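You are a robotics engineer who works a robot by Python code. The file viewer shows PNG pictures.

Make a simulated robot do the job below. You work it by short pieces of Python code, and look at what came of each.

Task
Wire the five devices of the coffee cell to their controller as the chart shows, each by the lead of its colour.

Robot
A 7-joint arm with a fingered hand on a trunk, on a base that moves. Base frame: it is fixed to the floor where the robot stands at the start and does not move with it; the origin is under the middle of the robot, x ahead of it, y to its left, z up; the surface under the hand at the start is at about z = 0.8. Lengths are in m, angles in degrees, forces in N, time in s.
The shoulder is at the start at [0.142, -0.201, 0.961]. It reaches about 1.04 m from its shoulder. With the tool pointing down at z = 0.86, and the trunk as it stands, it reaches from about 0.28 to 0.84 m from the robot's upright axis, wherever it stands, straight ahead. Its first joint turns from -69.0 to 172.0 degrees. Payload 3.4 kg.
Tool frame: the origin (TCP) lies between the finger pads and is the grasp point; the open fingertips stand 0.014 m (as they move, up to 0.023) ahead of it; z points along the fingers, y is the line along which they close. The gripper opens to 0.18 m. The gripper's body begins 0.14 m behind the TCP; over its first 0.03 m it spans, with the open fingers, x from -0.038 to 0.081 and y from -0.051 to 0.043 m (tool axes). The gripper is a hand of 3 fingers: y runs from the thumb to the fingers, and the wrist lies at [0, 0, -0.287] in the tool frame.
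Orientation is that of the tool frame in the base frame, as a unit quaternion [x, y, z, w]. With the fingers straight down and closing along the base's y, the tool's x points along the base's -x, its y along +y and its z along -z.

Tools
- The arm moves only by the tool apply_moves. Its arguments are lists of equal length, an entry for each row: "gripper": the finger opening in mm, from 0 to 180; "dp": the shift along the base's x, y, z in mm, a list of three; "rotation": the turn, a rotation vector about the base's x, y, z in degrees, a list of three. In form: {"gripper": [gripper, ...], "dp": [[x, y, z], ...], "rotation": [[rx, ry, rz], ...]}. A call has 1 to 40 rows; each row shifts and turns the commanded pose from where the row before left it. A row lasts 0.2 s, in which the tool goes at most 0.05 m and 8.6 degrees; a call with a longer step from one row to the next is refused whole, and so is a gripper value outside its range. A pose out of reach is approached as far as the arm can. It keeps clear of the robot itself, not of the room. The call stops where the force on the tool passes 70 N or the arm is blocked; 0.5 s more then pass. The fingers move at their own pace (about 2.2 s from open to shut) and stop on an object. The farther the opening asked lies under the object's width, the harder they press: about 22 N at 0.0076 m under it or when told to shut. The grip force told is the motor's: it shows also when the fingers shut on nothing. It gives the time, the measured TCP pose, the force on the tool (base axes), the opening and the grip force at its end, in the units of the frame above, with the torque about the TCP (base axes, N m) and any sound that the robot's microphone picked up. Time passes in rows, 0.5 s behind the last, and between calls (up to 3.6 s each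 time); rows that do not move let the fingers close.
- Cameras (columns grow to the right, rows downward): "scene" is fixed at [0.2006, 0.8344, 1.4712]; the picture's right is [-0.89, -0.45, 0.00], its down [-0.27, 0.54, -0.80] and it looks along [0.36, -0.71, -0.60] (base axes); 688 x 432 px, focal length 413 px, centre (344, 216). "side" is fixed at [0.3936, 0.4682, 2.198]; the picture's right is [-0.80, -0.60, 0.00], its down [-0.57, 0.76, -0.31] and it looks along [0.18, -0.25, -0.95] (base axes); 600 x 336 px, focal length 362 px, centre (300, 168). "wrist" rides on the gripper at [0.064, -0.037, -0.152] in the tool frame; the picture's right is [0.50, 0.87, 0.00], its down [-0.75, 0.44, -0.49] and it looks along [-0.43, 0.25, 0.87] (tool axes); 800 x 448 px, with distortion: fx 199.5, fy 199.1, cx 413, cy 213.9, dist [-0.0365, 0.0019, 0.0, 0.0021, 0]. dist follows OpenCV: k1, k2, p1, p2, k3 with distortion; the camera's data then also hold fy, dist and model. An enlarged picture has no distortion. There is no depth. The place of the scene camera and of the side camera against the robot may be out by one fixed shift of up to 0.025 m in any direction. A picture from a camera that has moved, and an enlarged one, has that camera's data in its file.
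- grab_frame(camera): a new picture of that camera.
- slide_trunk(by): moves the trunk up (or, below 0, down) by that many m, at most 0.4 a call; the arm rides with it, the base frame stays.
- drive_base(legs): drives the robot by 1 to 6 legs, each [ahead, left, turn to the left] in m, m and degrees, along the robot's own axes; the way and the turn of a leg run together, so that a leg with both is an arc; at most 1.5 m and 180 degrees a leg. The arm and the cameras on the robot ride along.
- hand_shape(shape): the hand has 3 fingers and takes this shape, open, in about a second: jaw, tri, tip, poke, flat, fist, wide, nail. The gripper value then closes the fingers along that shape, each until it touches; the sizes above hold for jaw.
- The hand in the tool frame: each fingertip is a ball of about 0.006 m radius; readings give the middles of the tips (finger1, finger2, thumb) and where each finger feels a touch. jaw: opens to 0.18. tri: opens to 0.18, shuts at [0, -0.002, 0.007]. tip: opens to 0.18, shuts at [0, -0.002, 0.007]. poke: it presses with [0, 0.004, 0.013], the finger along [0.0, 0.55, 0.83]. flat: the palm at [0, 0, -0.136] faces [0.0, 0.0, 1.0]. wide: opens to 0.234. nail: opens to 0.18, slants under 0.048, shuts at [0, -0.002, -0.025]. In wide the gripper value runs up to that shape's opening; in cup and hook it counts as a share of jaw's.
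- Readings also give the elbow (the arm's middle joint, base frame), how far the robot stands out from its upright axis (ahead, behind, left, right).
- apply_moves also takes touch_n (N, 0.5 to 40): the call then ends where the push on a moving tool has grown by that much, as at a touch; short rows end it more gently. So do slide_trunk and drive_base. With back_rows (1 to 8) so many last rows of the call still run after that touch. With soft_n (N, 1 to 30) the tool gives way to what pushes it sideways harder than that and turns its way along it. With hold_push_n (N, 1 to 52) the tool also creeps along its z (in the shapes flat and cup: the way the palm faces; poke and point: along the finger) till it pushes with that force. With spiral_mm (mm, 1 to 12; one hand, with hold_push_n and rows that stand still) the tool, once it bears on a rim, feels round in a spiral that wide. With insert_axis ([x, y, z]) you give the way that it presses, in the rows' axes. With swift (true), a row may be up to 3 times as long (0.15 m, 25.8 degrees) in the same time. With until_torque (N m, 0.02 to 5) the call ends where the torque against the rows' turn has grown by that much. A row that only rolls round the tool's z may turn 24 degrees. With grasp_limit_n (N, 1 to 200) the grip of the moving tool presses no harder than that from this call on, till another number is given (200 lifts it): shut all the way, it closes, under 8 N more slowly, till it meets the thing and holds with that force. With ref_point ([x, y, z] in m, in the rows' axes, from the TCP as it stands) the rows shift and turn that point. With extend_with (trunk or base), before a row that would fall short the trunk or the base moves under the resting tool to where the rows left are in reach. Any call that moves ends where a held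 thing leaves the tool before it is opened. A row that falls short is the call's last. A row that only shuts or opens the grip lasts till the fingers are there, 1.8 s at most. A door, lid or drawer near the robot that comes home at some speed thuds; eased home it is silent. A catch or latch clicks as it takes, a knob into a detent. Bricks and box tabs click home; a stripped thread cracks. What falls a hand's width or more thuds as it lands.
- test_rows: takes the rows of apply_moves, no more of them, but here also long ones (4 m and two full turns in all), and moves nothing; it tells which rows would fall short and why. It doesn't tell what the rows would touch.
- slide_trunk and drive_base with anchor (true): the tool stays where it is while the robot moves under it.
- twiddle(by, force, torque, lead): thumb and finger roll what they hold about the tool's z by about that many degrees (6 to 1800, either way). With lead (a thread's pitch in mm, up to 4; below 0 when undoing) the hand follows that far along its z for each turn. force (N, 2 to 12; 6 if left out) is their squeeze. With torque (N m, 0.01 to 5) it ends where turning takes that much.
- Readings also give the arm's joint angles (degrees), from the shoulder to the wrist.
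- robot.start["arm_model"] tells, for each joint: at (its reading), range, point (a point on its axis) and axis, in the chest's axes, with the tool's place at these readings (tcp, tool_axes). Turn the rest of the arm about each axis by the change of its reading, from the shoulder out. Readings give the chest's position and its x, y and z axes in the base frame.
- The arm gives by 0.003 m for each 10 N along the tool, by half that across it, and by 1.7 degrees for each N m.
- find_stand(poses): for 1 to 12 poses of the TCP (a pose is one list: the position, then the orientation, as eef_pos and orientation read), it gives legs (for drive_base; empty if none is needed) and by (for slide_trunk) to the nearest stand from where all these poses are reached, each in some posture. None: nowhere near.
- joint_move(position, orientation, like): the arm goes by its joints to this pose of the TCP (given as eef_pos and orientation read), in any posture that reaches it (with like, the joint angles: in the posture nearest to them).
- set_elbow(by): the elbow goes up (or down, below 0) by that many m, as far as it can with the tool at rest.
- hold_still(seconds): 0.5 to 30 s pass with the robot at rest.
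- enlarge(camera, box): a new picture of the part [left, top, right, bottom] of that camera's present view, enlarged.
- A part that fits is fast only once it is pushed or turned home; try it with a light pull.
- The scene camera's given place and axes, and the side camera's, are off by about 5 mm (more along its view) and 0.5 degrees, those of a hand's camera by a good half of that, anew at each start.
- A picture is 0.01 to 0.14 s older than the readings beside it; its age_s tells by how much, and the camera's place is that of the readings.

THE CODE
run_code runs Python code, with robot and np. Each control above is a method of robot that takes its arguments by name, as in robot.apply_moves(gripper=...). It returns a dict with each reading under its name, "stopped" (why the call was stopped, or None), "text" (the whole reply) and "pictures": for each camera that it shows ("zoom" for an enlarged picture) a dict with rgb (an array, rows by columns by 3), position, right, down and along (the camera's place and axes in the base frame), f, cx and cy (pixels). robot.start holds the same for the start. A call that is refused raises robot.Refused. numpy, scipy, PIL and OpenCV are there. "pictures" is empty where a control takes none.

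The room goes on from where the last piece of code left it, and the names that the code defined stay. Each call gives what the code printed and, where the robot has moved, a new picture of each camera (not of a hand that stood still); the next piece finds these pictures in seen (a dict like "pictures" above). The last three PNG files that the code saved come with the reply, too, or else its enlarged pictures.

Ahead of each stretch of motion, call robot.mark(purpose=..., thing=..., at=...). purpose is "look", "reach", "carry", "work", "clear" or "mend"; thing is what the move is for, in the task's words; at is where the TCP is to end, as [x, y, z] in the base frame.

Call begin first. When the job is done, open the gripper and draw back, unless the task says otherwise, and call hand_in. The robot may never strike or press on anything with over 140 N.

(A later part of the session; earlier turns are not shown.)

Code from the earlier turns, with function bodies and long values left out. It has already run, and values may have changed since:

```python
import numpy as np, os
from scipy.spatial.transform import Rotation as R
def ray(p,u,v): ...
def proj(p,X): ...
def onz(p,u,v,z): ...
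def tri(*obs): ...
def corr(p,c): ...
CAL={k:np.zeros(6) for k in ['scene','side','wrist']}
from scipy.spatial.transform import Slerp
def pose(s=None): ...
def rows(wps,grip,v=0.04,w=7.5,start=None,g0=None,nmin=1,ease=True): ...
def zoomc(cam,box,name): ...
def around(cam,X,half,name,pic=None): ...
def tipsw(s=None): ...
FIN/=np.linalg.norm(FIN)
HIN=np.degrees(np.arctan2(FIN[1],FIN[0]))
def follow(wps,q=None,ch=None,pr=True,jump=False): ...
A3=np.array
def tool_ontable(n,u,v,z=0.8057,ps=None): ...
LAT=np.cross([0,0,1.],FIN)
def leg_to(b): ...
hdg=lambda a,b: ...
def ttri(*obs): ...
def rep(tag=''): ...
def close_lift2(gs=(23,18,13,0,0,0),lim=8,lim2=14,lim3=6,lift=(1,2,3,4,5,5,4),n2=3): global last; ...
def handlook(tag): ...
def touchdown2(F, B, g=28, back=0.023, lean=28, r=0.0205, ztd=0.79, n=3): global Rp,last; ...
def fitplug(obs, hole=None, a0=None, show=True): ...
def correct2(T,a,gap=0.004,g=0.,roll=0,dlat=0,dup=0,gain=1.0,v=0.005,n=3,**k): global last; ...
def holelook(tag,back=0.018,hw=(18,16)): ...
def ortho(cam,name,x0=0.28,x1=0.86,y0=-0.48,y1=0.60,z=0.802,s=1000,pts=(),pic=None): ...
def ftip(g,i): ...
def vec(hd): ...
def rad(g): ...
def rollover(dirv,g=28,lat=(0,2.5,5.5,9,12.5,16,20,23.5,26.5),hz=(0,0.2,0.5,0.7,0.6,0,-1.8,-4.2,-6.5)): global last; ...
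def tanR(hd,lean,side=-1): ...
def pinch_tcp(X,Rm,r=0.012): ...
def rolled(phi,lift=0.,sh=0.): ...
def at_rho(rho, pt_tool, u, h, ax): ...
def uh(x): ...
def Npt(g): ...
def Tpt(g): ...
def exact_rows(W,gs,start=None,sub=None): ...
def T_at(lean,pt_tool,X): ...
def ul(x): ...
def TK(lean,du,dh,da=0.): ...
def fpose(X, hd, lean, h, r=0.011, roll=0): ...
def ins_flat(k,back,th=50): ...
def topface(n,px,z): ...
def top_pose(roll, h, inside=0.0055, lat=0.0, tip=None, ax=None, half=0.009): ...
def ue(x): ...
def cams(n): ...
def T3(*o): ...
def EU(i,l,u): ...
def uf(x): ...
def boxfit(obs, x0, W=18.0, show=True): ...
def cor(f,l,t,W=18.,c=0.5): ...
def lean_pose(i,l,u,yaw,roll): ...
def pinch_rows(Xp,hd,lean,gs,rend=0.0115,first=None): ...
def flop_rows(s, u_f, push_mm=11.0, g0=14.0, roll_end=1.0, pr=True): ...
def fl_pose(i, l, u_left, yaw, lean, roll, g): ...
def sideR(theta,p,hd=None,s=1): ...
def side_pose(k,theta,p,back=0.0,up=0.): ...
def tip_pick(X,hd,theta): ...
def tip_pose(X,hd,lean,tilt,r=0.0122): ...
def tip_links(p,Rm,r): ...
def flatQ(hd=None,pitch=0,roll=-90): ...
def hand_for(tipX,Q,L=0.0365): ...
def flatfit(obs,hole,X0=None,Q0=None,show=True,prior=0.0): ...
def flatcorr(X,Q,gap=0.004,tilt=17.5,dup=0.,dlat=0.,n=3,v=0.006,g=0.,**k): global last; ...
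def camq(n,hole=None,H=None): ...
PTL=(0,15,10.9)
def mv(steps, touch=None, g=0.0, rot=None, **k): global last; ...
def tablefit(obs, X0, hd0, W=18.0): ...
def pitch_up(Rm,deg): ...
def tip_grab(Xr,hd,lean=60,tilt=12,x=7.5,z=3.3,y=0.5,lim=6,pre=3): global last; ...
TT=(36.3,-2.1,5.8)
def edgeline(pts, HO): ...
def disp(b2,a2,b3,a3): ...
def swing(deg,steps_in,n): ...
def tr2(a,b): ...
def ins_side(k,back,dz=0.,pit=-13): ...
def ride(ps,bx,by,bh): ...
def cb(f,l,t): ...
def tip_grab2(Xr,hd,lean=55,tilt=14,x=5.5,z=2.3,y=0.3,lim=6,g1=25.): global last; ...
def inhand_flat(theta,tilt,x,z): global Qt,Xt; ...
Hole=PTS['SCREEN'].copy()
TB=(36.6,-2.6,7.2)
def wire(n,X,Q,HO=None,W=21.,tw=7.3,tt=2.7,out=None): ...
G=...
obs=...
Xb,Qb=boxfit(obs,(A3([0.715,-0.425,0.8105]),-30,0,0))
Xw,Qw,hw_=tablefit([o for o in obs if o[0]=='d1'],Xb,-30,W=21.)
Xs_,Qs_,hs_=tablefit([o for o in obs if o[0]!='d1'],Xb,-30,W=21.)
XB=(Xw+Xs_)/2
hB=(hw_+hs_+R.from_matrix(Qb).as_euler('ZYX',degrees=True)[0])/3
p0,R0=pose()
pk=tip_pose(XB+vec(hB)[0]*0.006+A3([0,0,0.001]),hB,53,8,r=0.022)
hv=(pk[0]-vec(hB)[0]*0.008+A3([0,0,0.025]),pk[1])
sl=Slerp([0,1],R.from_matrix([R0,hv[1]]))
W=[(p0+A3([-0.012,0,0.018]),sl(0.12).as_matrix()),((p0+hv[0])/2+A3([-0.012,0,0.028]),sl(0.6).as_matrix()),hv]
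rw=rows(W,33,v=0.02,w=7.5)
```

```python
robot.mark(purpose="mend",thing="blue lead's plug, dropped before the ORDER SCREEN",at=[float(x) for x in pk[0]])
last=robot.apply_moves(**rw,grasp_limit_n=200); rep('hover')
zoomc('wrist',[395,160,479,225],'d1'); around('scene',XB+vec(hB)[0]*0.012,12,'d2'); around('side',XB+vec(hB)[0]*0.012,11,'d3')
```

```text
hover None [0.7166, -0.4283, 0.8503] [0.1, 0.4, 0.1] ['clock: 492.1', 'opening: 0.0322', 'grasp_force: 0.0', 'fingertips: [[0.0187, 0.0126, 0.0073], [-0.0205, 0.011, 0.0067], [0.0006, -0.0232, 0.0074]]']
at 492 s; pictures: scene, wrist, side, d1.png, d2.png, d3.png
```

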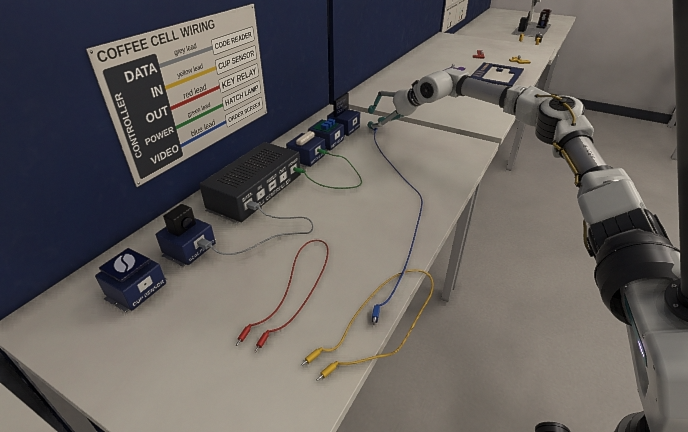

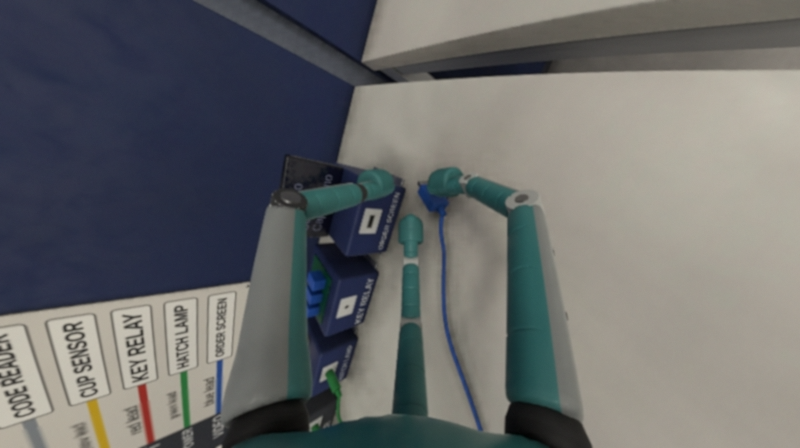

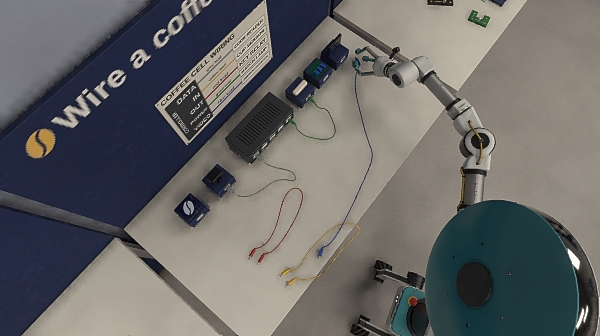

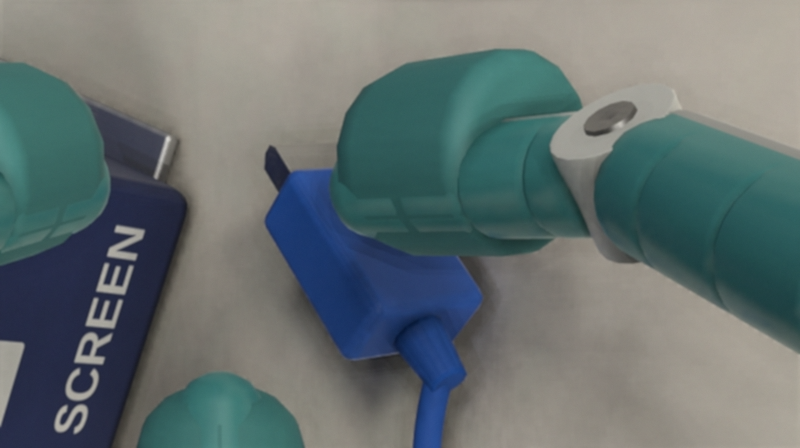

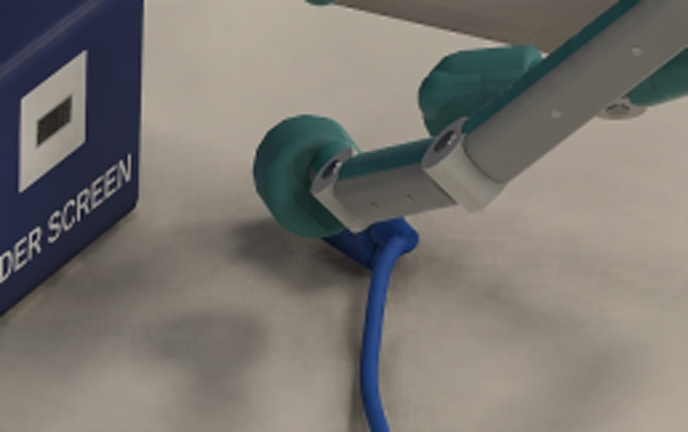

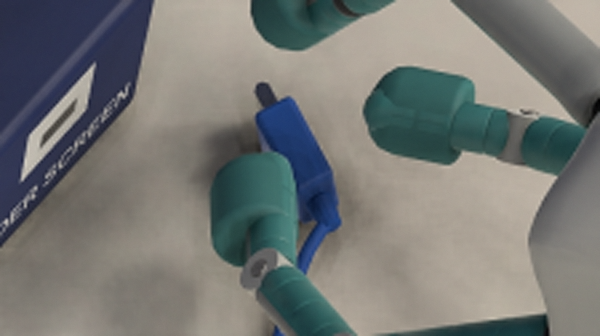

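```python
obs=[('d1',266,220,cb(1,1,1)),('d1',294,171,cb(1,-1,1)),('d1',348,358,cb(0,1,1)),('d1',378,300,cb(0,-1,1)),('d1',482,297,cb(0,-1,-1)),('d1',445,378,(-7.2,0,0)),
('d2',372,270,cb(0,1,-1)),('d2',408,240,(-7.2,0,0)),
('d3',255,115,cb(1,1,1)),('d3',289,96,cb(1,-1,1)),('d3',331,168,cb(0,-1,1)),('d3',298,190,cb(0,1,1)),('d3',330,224,(-7.2,0,0))]
Xb,Qb=boxfit(obs,(XB,hB,0,-10))
for t in tipsw(): print((Qb.T@(t-Xb)*1000).round(1))
wire('d1',Xb,Qb)
```

```text
rear [-65.3, -596.3, -65.9] [ 0.7139 -0.4283  0.8131] yaw -27.1 pitch -0.2 roll -11.8 rms 0.49 cam shifts [ 0.7  0.9 -1.1  2.3  1.3  0.2]
[  3.5 -21.8  18.7]
[-2.3 15.9 28.1]
[21.9 -6.7 51. ]
at 492 s; pictures: wd1.png
```

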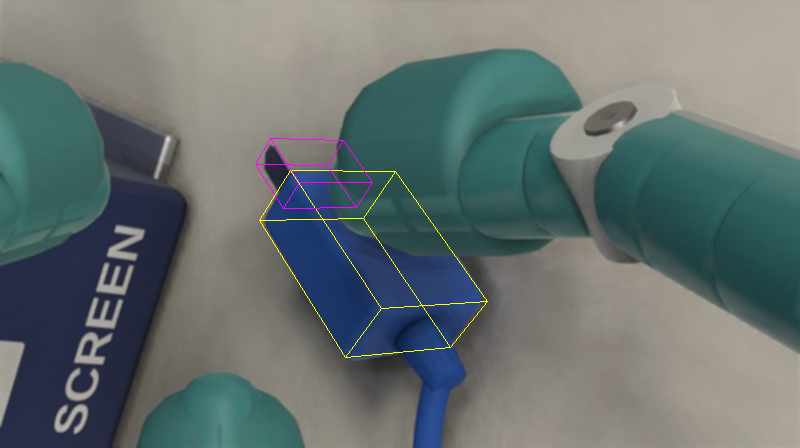

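```python
XB=A3([0.7146,-0.4282,0.8113]); hB=-28.8
tip_grab(XB,hB,lean=53,tilt=8,x=5.8,z=0.3,y=0.3,lim=4.5)
ok=all(isinstance(t,list) for t in last.get('touch',[None])[:2]); print(ok)
if ok:
    inhand_flat(58,3,9.0,2.5); p0,R0=pose()
    W=[(p0+A3([-0.002,0.003,0.03]),R0),hand_for(A3([0.748,-0.412,0.872]),flatQ(-14,-8,-48)),
       hand_for(Hole-FIN*0.022+A3([0,0,0.012]),flatQ(HIN-1,-14.5,-86)),hand_for(Hole-FIN*0.011+A3([0,0,0.002]),flatQ(HIN,-15,-90))]
    for a,b in W: print(a.round(3),tip_links(a,b,0.012)[:,:,2].min().round(3),tip_links(a,b,0.012)[:,:,0].max().round(3))
    rw=rows(W,0,v=0.02,w=8); print(len(rw['dp']),robot.test_rows(**rw)['text'][:30])
    robot.mark(purpose="carry",thing="blue lead's plug to the ORDER SCREEN",at=[float(x) for x in W[-1][0]+FIN*0.02])
    last=robot.apply_moves(**rw); rep('hover')
    zoomc('wrist',[375,160,459,225],'d1'); around('scene',Hole-FIN*0.016+A3([0,0,0.003]),12,'d2'); around('side',Hole-FIN*0.016+A3([0,0,0.003]),11,'d3')
```

```text
pinched None [0.7183, -0.4312, 0.8185] [-0.1, -0.4, 1.2] ['clock: 494.4', 'opening: 0.0161', 'grasp_force: 3.3', 'fingertips: [[0.0122, 0.0058, 0.0069], [-0.0103, 0.0048, 0.0067], [0.0, -0.0141, 0.0072]]', 'touch: [[0.0071, 0.006, 0.0073], [-0.0058, 0.0054, 0.0063], [0.0011, -0.0095, 0.0094]]']
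[  8.4 -12.6  -1.6]
[ 5.7  9.7 -0.6]
[18.8  1.1 14.2]
True
[ 0.716 -0.428  0.848] 0.841 0.729
[ 0.721 -0.397  0.883] 0.854 0.741
[ 0.729 -0.377  0.859] 0.831 0.741
[ 0.74  -0.378  0.849] 0.82 0.75
16 every row is in reach
fingerti
hover None [0.7409, -0.3783, 0.8493] [0.9, 0.6, -0.1] ['clock: 498.8', 'opening: 0.014', 'grasp_force: 3.5', 'fingertips: [[0.0119, 0.0066, 0.0059], [-0.0103, 0.0048, 0.0067], [0.0006, -0.0097, 0.0062]]', 'touch: [[0.0058, 0.006, 0.008], [-0.0042, 0.0049, 0.0062], [-0.0007, -0.0054, 0.0076]]']
at 501 s; pictures: scene, wrist, side, d1.png, d2.png, d3.png
```

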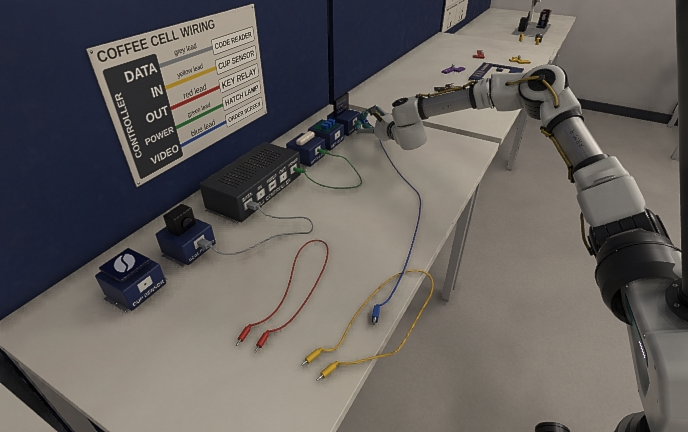

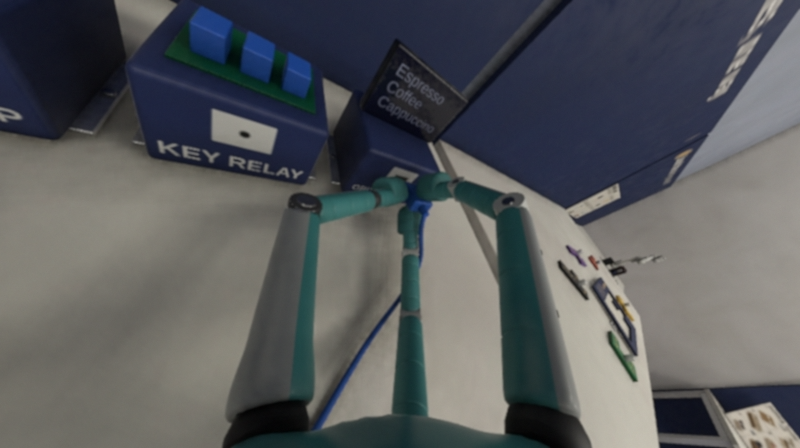

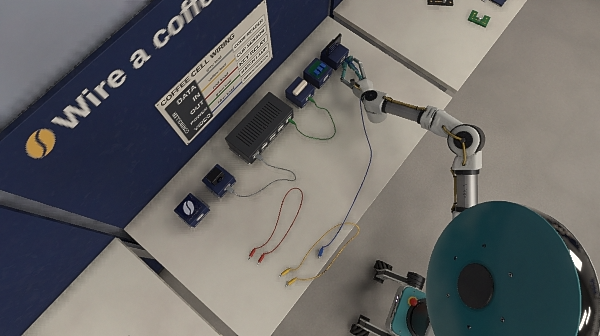

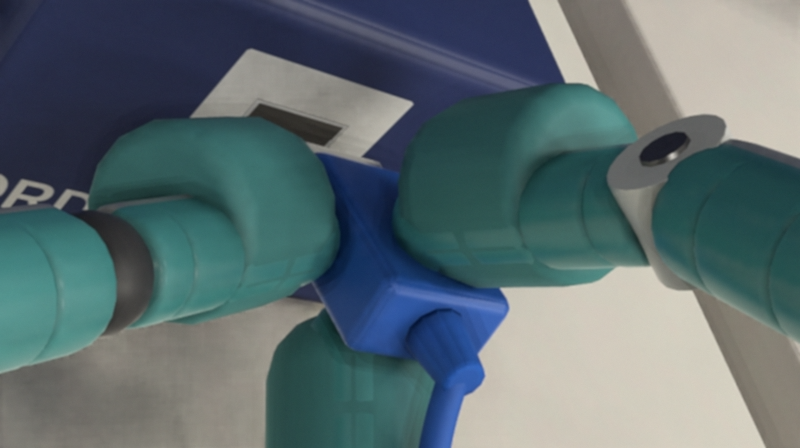

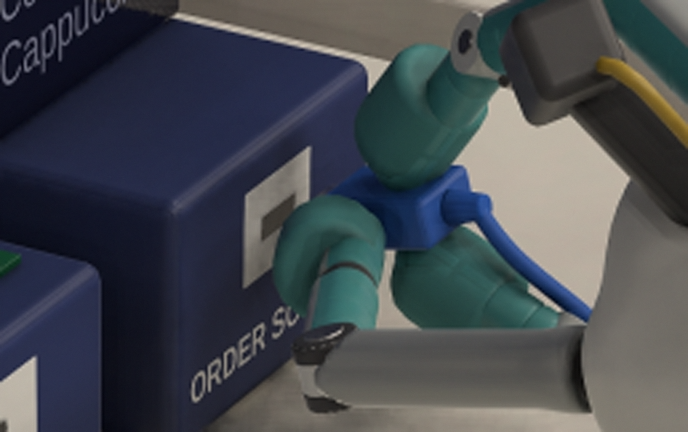

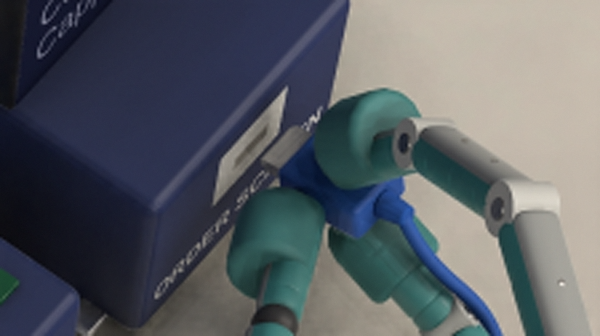

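```python
HO={'d1':(250,48,PTL),'d2':(243,196,PTL),'d3':(222,157,PTL)}
TBR=(36.6,-2.6,-7.2)
obs=[('d1',378,163,TBR),('d1',349,347,cb(0,1,1)),('d1',390,285,cb(0,-1,1)),('d1',506,303,cb(0,-1,-1)),('d1',460,378,(-7.2,0,0)),
('d2',423,203,cb(0,-1,1)),('d2',425,250,cb(0,1,1)),('d2',465,168,cb(0,-1,-1)),('d2',485,207,(-7.2,0,0)),('d2',363,166,cb(1,-1,-1)),
('d3',261,160,TB),('d3',297,128,TBR),('d3',281,174,cb(1,-1,1)),('d3',358,208,cb(0,-1,1)),('d3',358,238,cb(0,1,1)),('d3',406,214,(-7.2,0,0))]
X,Q,T=flatfit(obs,HO,prior=1)
p0,R0=pose(); print((R0.T@Q).round(3))
for n,u,v in (('d1',413,102),('d1',262,103),('d1',342,128),('d2',311,147),('d3',288,88)):
    o,d=ray(camq(n,HO),u,v); P=o+d*((Hole-o)@FIN)/(d@FIN); dd=(P-Hole)*1000; print(n,round(dd@LAT,1),round(dd[2],1))
P,r=tri((camq('d1',HO),378,163),(camq('d3',HO),297,128)); d=(P-Hole)*1000; print('tongue TR',A3([d@FIN,d@LAT,d[2]]).round(1),r)
flatcorr(X,Q,gap=0.004,v=0.005,touch_n=3)
zoomc('wrist',[385,165,445,211],'f1'); around('scene',Hole-FIN*0.016+A3([0,0,0.003]),12,'f2'); around('side',Hole-FIN*0.016+A3([0,0,0.003]),11,'f3')
```

```text
tip in,left,up [-7.7 -2.6  2.2] yaw -2.8 pitch -15.1 roll -92.0 rms 0.61 | moved in hand [ 1.9 -0.4  0. ] [-2.1 -0.1 -2.4]
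res [1.2 1.  0.1 0.9 1.5 0.7 1.4 0.6 1.4 1.7 0.4 1.2 0.7 1.7 0.9 0.3]
[[ 0.056 -0.998 -0.022]
 [-0.487 -0.008 -0.874]
 [ 0.872  0.06  -0.486]]
d1 -15.5 10.8
d1 6.8 2.3
d1 -8.4 2.0
d2 -16.4 10.2
d3 -15.2 8.6
tongue TR [-8.7 -9.1  5.2] [0.5, 0.5]
shift [ 3.2  0.9 -2.3] rot [ 1.9 -0.9  2.3] plug pitch -14.3
 None [0.7443, -0.3763, 0.8465] [-0.8, 0.5, -0.3] ['clock: 505.9', 'opening: 0.014', 'grasp_force: 5.2', 'fingertips: [[0.0119, 0.0066, 0.0059], [-0.0103, 0.0048, 0.0067], [0.0006, -0.0097, 0.0062]]', 'touch: [[0.0071, 0.0065, 0.0064], [-0.0054, 0.0055, 0.0059], [0.0005, -0.006, 0.0085]]']
at 508 s; pictures: scene, wrist, side, f1.png, f2.png, f3.png
```

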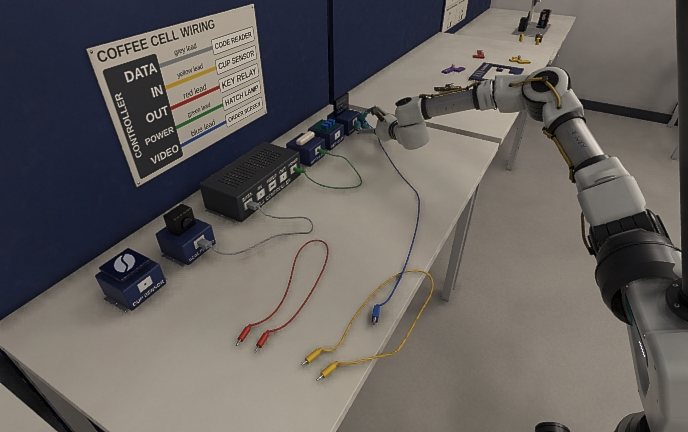

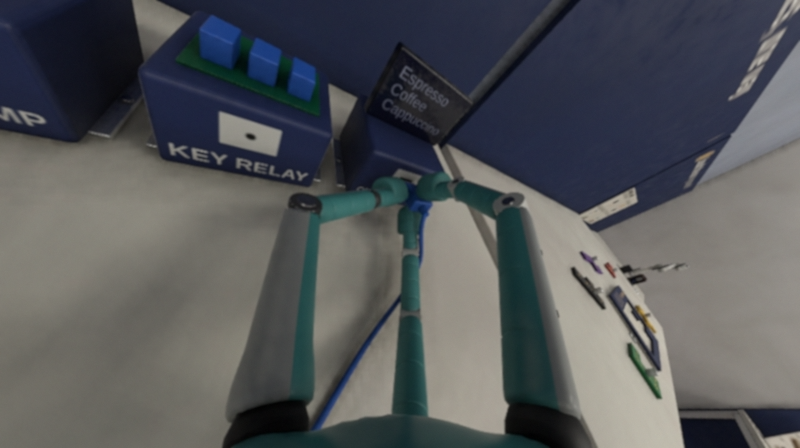

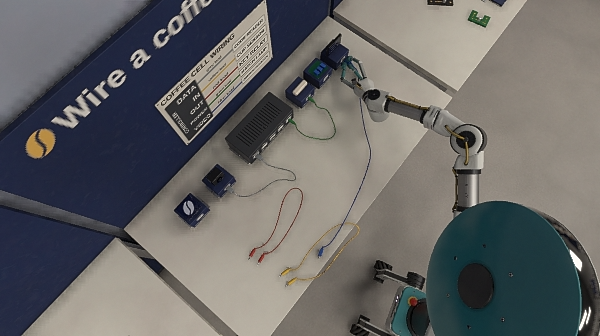

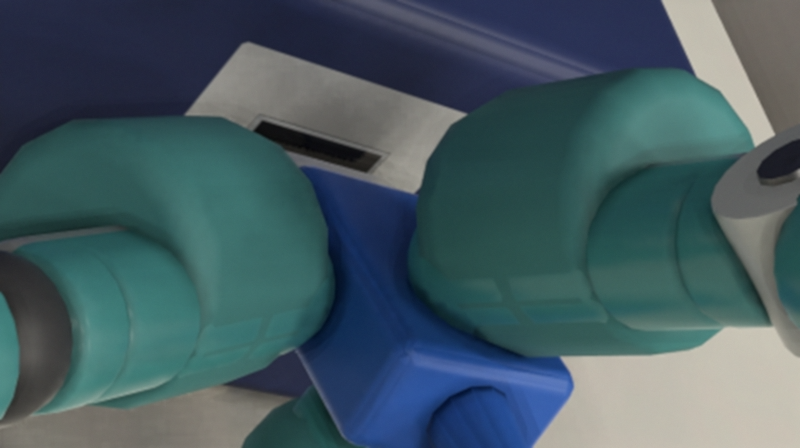

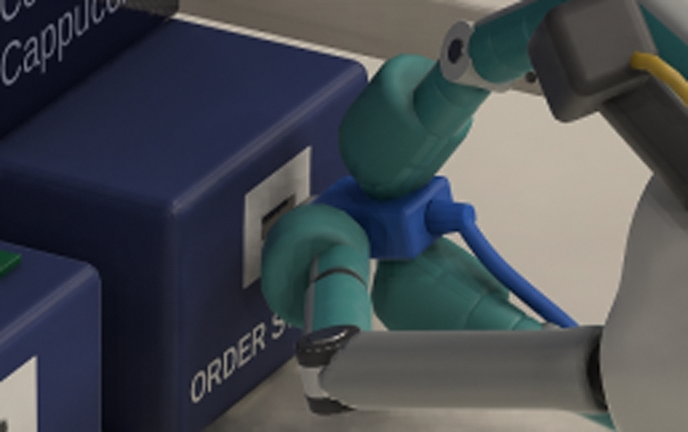

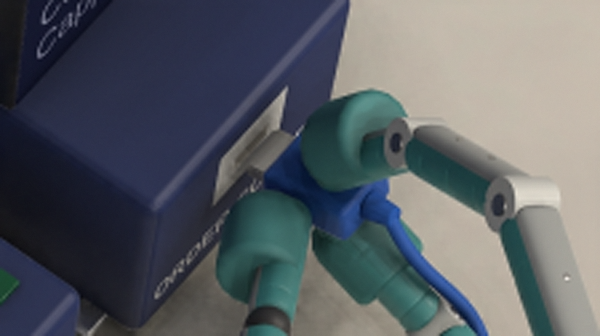

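```python
PTB=(0,15.7,11.7)
HO={'f1':(246,42,PTB),'f2':(243,196,PTB),'f3':(222,157,PTB)}
for n,u,v in (('f1',264,120),('f1',381,155),('f2',262,218),('f2',294,195)):
    o,d=ray(camq(n,HO),u,v); P=o+d*((Hole-o)@FIN)/(d@FIN); dd=(P-Hole)*1000; print('slot',n,round(dd@LAT,1),round(dd[2],1))
s=edgeline([('f1',290,153),('f1',365,173),('f2',270,225),('f2',300,204),('f3',248,165),('f3',281,131)],HO)
for u,v in ((248,165),(281,131)):
    o,d=ray(camq('f3',HO),u,v); P=o+d*(Hole[2]+s[1]/1000-o[2])/d[2]; dd=(P-Hole)*1000; print('tongue corner',A3([dd@FIN,dd@LAT,dd[2]]).round(1))
zoomc('wrist',[398,172,422,190],'g1')
```

```text
slot f1 7.8 3.2
slot f1 -7.4 3.2
slot f2 6.7 3.0
slot f2 -8.1 2.6
edge in,up [-4.8  4.2] res [ 0.05 -0.1  -0.17  0.22 -0.24  0.23] dirs [[0.66, 0.76], [0.65, 0.76], [0.7, 0.72], [0.7, 0.72], [0.95, 0.31], [0.95, 0.31]]
tongue corner [-4.6  8.7  4.2]
tongue corner [-5.  -5.6  4.2]
at 512 s; pictures: g1.png
```

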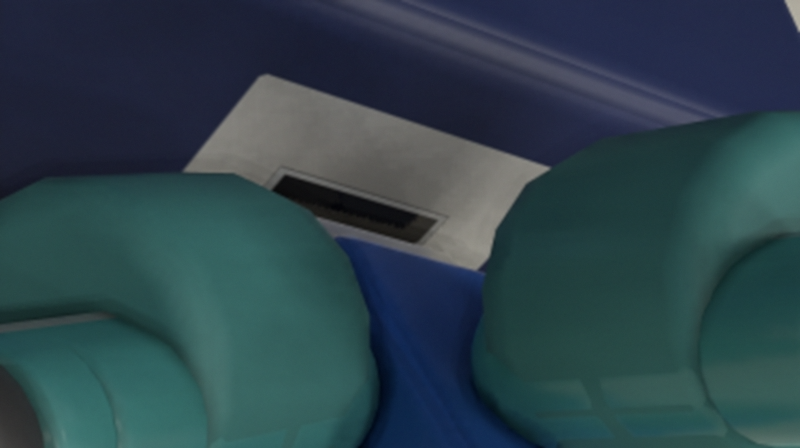

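```python
import inspect
print(pose())
```

```text
(array([ 0.7443, -0.3763,  0.8465]), array([[ 0.2961, -0.5035,  0.8116],
       [-0.0313, -0.8544, -0.5186],
       [ 0.9546,  0.1282, -0.2688]]))
at 512 s; pictures: none, as the robot has not moved
```

```python
robot.mark(purpose="work", thing="blue lead's plug into the ORDER SCREEN socket", at=[float(v) for v in pose()[0]+FIN*0.018+A3([0,0,-0.009])])
mv([(2,-0.5,-0.6),(2,-0.4,-0.5),(1.5,0,0),(1.2,0,-0.1),(0.8,0,-0.3)],2.3)
zoomc('wrist',[375,160,459,225],'a1')
around('scene',Hole-FIN*0.012,16,'a2'); around('side',Hole-FIN*0.012,14,'a3')
```

```text
moved in,left,up [ 2.7 -0.7 -0.7] F [-1.1, -0.5, 0.5] | stopped in row 4: the force on the tool changed by as much as was asked; the commanded pose now lies on the row's line, as far along as the tool got | ['grasp_force: 4.9', 'fingertips: [[0.0119, 0.0066, 0.0059], [-0.0103, 0.0048, 0.0067], [0.0006, -0.0097, 0.0062]]', 'touch: [[0.0067, 0.0064, 0.0072], [-0.0053, 0.0047, 0.0054], [0.0001, -0.0067, 0.0082]]']
at 514 s; pictures: scene, wrist, side, a1.png, a2.png, a3.png
```

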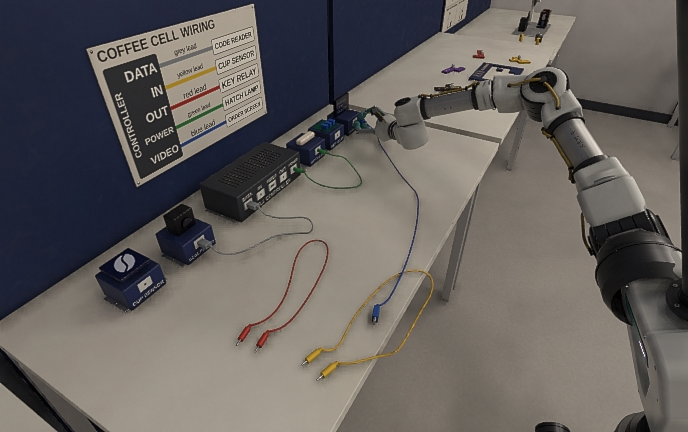

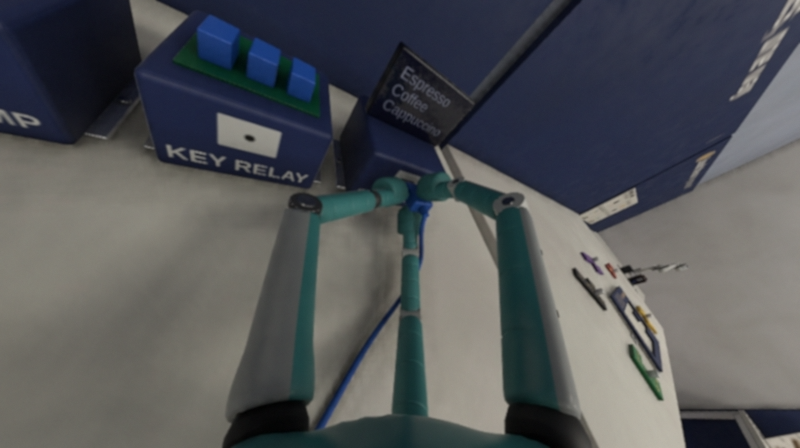

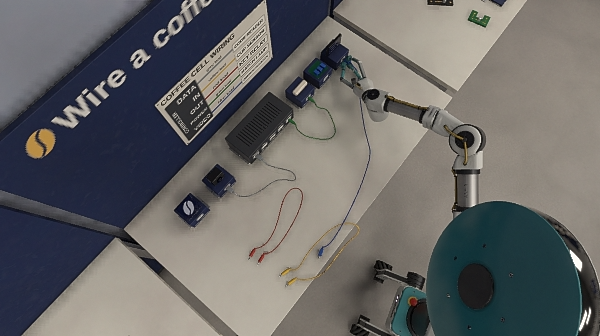

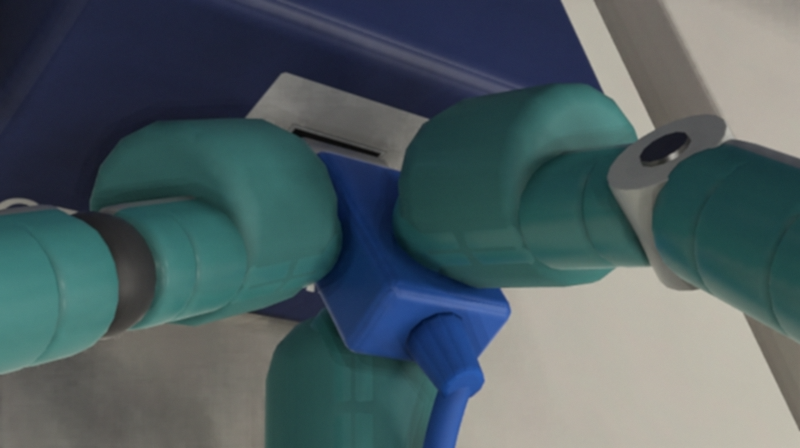

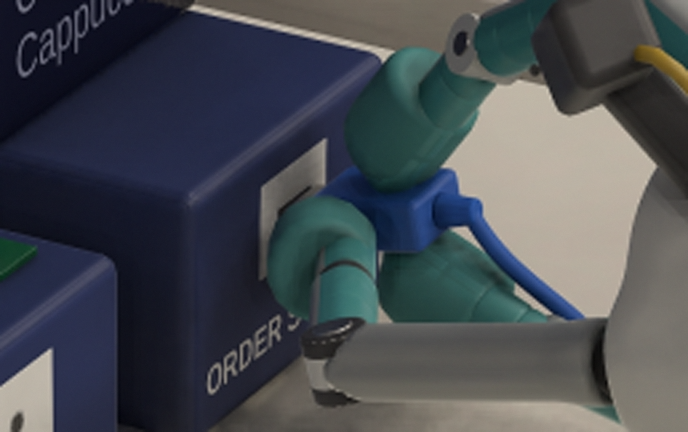

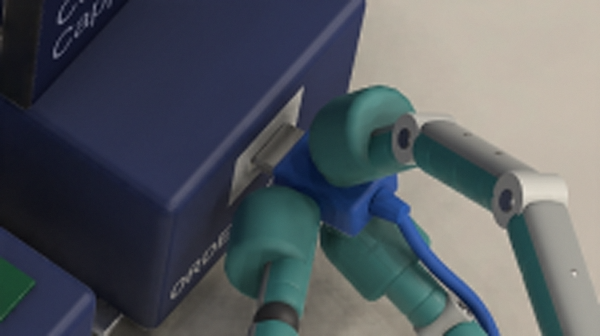

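```python
print(last['text'])
zoomc('wrist',[395,168,425,186],'a1')
around('scene',Hole-FIN*0.003,8,'a2'); around('side',Hole-FIN*0.003,6,'a3')
print(PTB,TT,TB,TBR); print(HO, Hole)
```

```text
clock: 513.7
eef_pos: [0.747, -0.3771, 0.8458]
orientation: [0.778, -0.172, 0.568, 0.208]
ft_force: [-1.1, -0.5, 0.5]
moment: [0.01, 0.0, 0.0]
opening: 0.0139
grasp_force: 4.9
shape: tip
fingertips: [[0.0119, 0.0066, 0.0059], [-0.0103, 0.0048, 0.0067], [0.0006, -0.0097, 0.0062]]
touch: [[0.0067, 0.0064, 0.0072], [-0.0053, 0.0047, 0.0054], [0.0001, -0.0067, 0.0082]]
joint angles: [-13.4, 121.1, 9.2, 74.5, -150.3, 33.9, 8.3]
elbow: [0.1938, -0.2055, 1.1072]
joints allow a turn about the tool's z of: [200.0, -230.0]
trunk travel left (down, up): [-0.077, 0.465]
robot x, y, heading: [-0.1984, 0.2495, 11.7]
stands out: [0.816, 0.28, 0.269, 0.828]
chest position: [-0.0713, 0.2726, 0.9702]
chest axes: [[0.8912, 0.1881, -0.4129], [-0.2037, 0.979, 0.0062], [0.4054, 0.0786, 0.9108]]
stopped in row 4: the force on the tool changed by as much as was asked; the commanded pose now lies on the row's line, as far along as the tool got
(0, 15.7, 11.7) (36.3, -2.1, 5.8) (36.6, -2.6, 7.2) (36.6, -2.6, -7.2)
{'f1': (246, 42, (0, 15.7, 11.7)), 'f2': (243, 196, (0, 15.7, 11.7)), 'f3': (222, 157, (0, 15.7, 11.7))} [ 0.7805 -0.3897  0.839 ]
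at 514 s; pictures: a1.png, a2.png, a3.png
```

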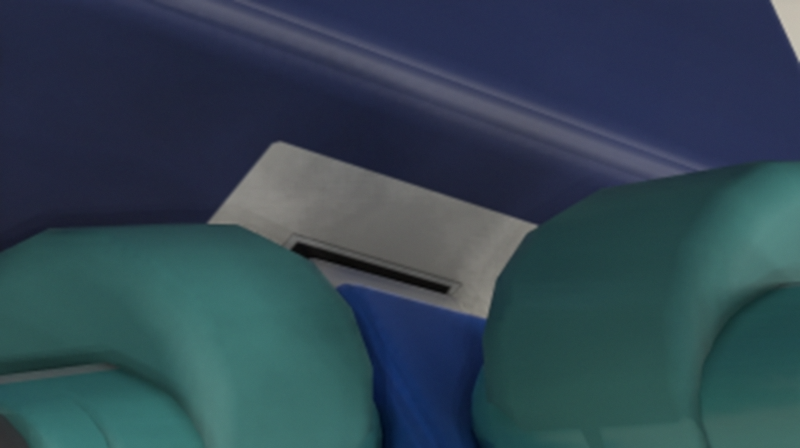

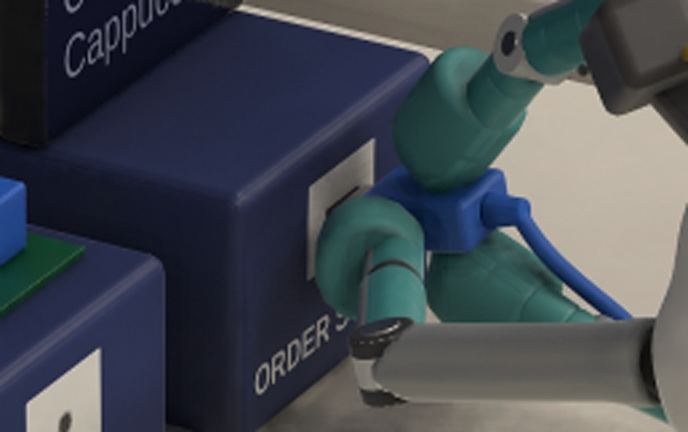

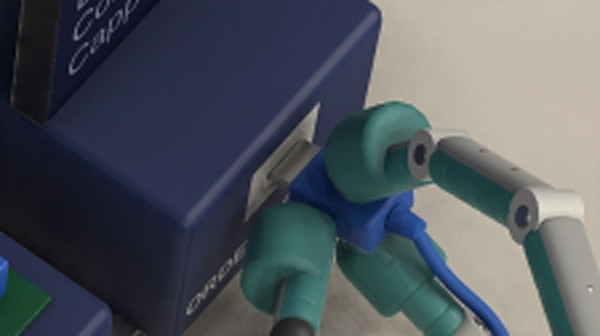

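```python
from PIL import Image
def crop(n,box,k,out):
    im=Image.open(n+'.png').crop(box); im=im.resize((im.width*k,im.height*k),Image.BICUBIC); im.save(out+'.png')
crop('a1',(260,130,500,330),4,'c1'); crop('a3',(230,90,350,230),6,'c3'); crop('a2',(290,120,410,240),6,'c2')
```

```text
at 514 s; pictures: c1.png, c3.png, c2.png
```

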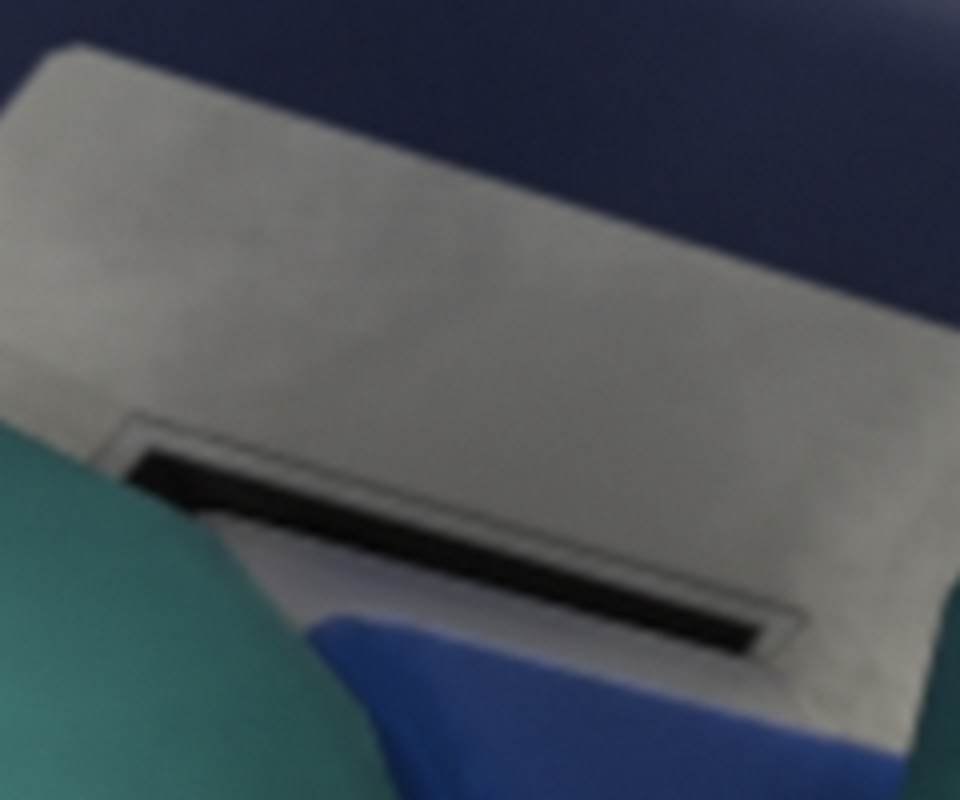

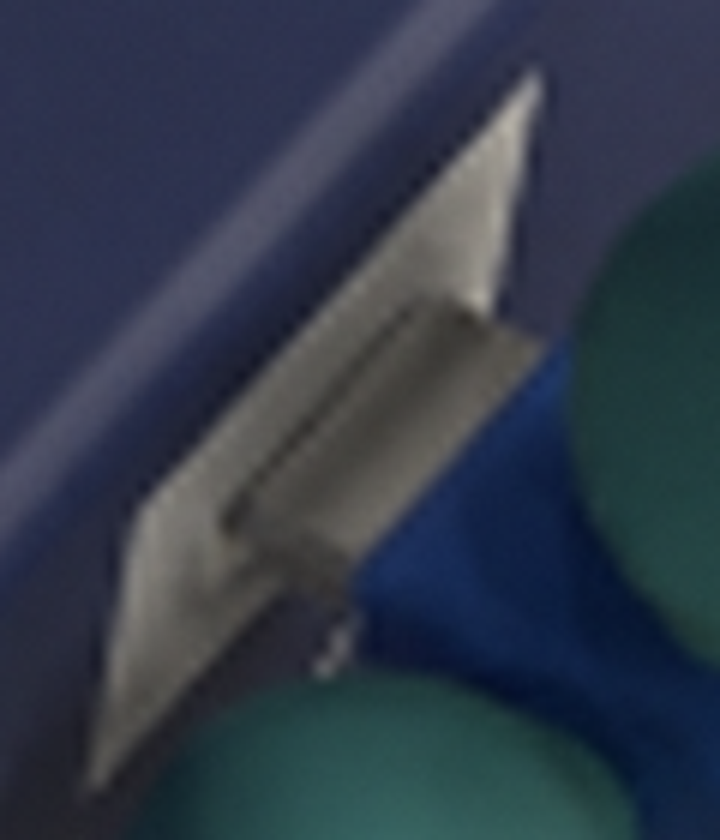

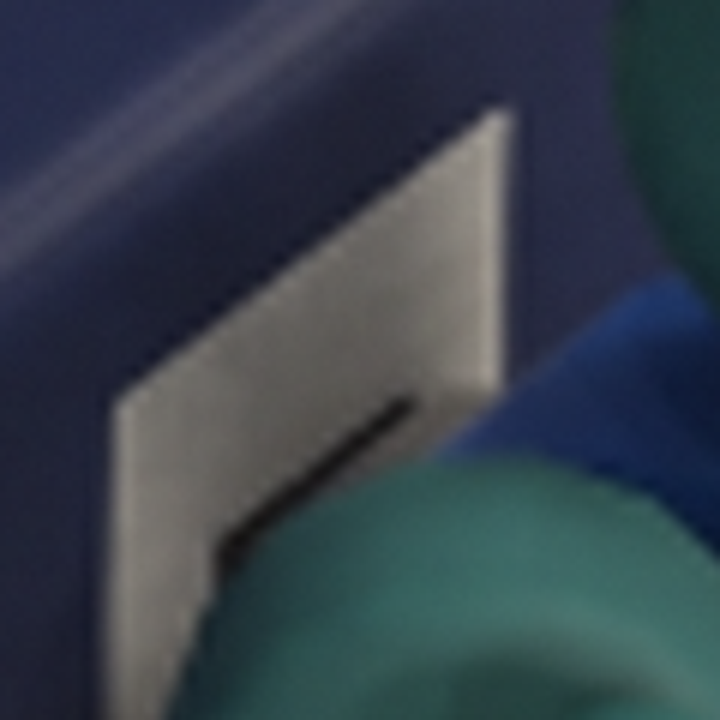

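```python
def tri_rel(pts,HO):
    A=np.zeros((3,3));b=np.zeros(3); rs=[]
    for n,u,v in pts:
        o,d=ray(camq(n,HO),u,v); M=np.eye(3)-np.outer(d,d); A+=M; b+=M@o; rs.append((o,d))
    P=np.linalg.solve(A,b); d=P-Hole
    print('in,left,up',(A3([d@FIN,d@LAT,d[2]])*1000).round(1),'res',[round(float(np.linalg.norm(np.cross(P-o,dd))*1000),2) for o,dd in rs]); return P
HO={'a1':(278,140.5,PTB),'a2':(309.2,187.5,PTB),'a3':(253.3,175,PTB)}
print('slot TL'); tri_rel([('a1',298,241.3),('a2',326.3,211.7),('a3',268,175.5)],HO)
print('slot TR'); tri_rel([('a1',451.3,287.5),('a2',359,186),('a3',299.2,141.3)],HO)
print('tongue TL'); tri_rel([('a1',310,258.3),('a3',271.7,177)],HO)
print('tongue TR'); tri_rel([('a1',457.5,296.3),('a2',365.3,184.2),('a3',303.3,139.7)],HO)
edgeline([('a1',380,277),('a2',348,198),('a3',288,158)],HO)
edgeline([('a1',375,264),('a2',342,198.5),('a3',283.5,158)],HO)
```

```text
slot TL
in,left,up [-0.3  8.1  3.2] res [0.11, 0.1, 0.1]
slot TR
in,left,up [-0.8 -6.2  3.6] res [0.53, 0.05, 0.49]
tongue TL
in,left,up [-1.5  7.5  3. ] res [0.23, 0.23]
tongue TR
in,left,up [-1.6 -7.   3.7] res [0.2, 0.29, 0.46]
edge in,up [-1.2  3.1] res [ 0.1  -0.11  0.01] dirs [[0.65, 0.76], [0.7, 0.72], [0.95, 0.31]]
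edge in,up [-0.4  3.4] res [ 0.02 -0.02  0.  ] dirs [[0.65, 0.76], [0.7, 0.72], [0.95, 0.31]]
at 514 s; pictures: none, as the robot has not moved
```

```python
mv([(0,0.7,0.2),(1.2,0.1,0),(1.2,0,0),(1.0,0,-0.1),(0.8,0,-0.3)],2.5)
zoomc('wrist',[395,168,425,186],'a1')
around('scene',Hole-FIN*0.003,8,'a2'); around('side',Hole-FIN*0.003,6,'a3')
crop('a1',(260,130,500,330),4,'c1'); crop('a3',(230,90,350,230),6,'c3'); crop('a2',(290,120,410,240),6,'c2')
```

```text
moved in,left,up [0.5 0.3 0.3] F [-2.3, 0.9, 0.4] | stopped in row 4: the force on the tool changed by as much as was asked; the commanded pose now lies on the row's line, as far along as the tool got | ['grasp_force: 5.1', 'fingertips: [[0.0119, 0.0066, 0.0059], [-0.0103, 0.0048, 0.0067], [0.0006, -0.0097, 0.0062]]', 'touch: [[0.0069, 0.0057, 0.007], [-0.0045, 0.0054, 0.0069], [-0.0001, -0.0048, 0.0083]]']
at 515 s; pictures: scene, wrist, side, c1.png, c3.png, c2.png
```

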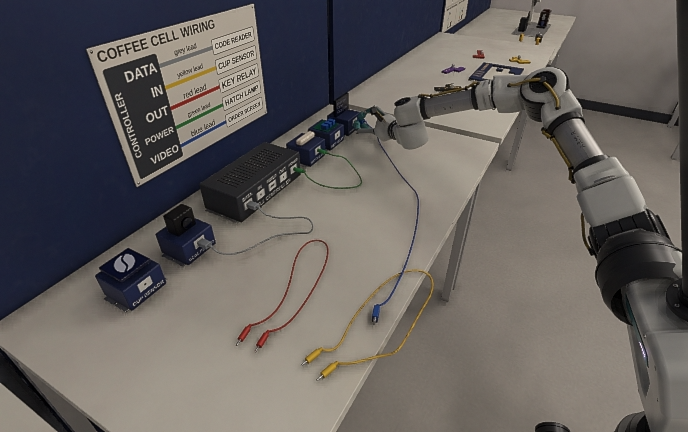

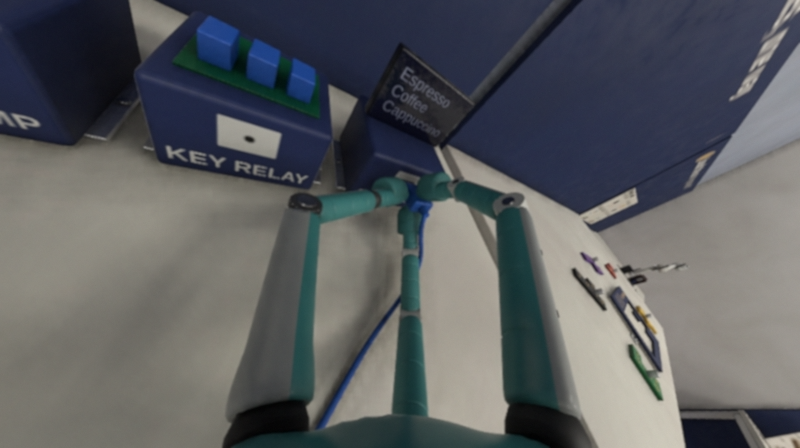

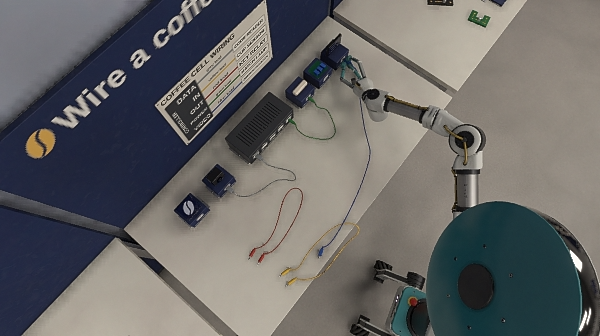

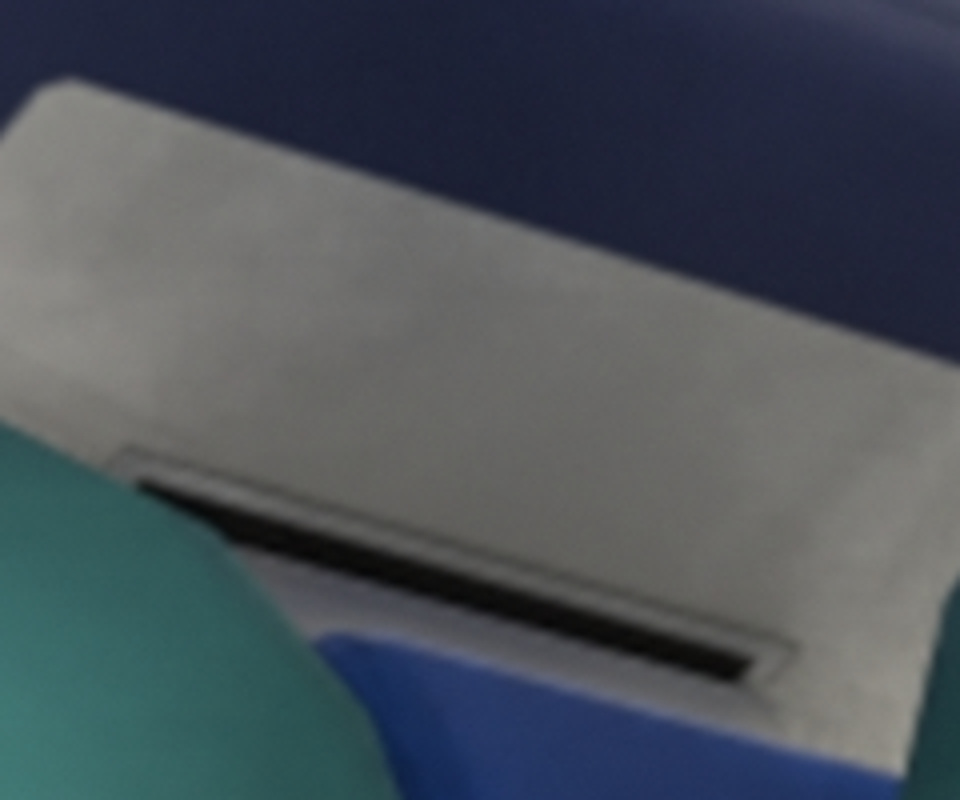

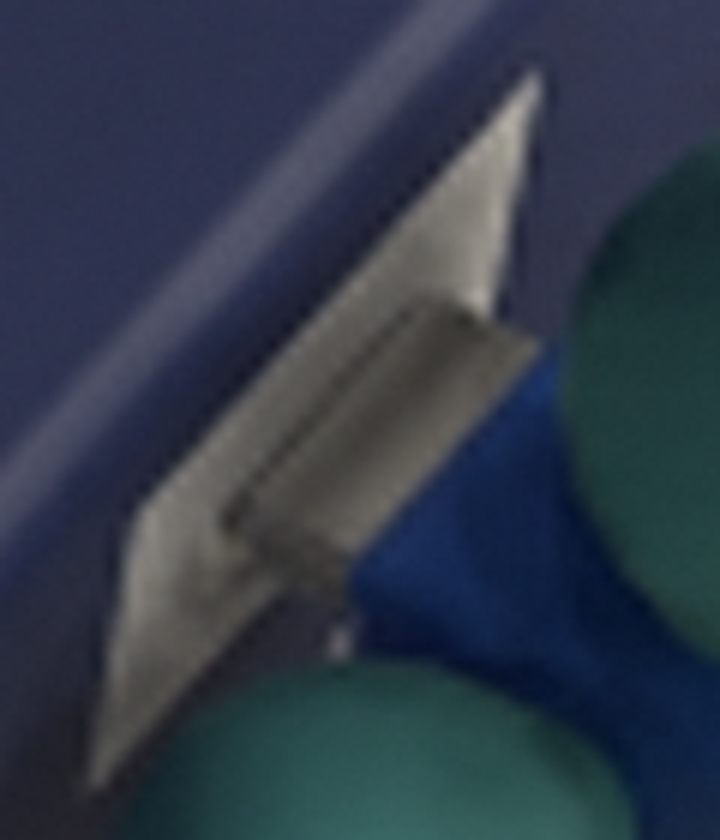

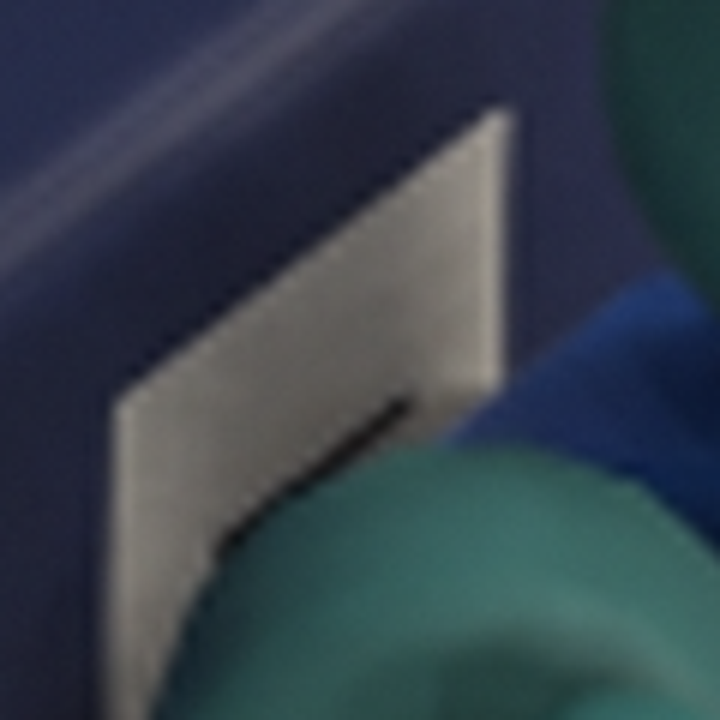

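```python
mv([(-1.8,0.1,0.1),(0,0.6,0.5),(0,0,0)])
mv([(1.0,0,0),(1.0,0,0),(1.0,0,0),(1.0,0,-0.1),(0.8,0,-0.3)],2.5)
def slotlook():
    zoomc('wrist',[395,168,425,186],'a1')
    around('scene',Hole-FIN*0.003,8,'a2'); around('side',Hole-FIN*0.003,6,'a3')
    crop('a1',(260,130,500,330),4,'c1'); crop('a3',(230,90,350,230),6,'c3'); crop('a2',(290,120,410,240),6,'c2')
slotlook()
```

```text
moved in,left,up [-2.   0.   0.4] F [0.5, 0.7, 0.1] | None | ['grasp_force: 4.2', 'fingertips: [[0.0119, 0.0066, 0.0059], [-0.0103, 0.0048, 0.0067], [0.0006, -0.0097, 0.0062]]', 'touch: [[0.0072, 0.0063, 0.0069], [-0.0048, 0.0056, 0.0062], [0.0002, -0.0044, 0.0077]]']
moved in,left,up [2.2 1.7 1. ] F [-0.7, 0.7, -0.7] | stopped in row 5: the force on the tool changed by as much as was asked; the commanded pose now lies on the row's line, as far along as the tool got | ['grasp_force: 4.1', 'fingertips: [[0.0119, 0.0066, 0.0059], [-0.0103, 0.0048, 0.0067], [0.0, -0.0093, 0.0058]]', 'touch: [[0.0068, 0.0058, 0.0069], [-0.006, 0.0051, 0.0057], [0.0001, -0.0048, 0.0086]]']
at 517 s; pictures: scene, wrist, side, c1.png, c3.png, c2.png
```

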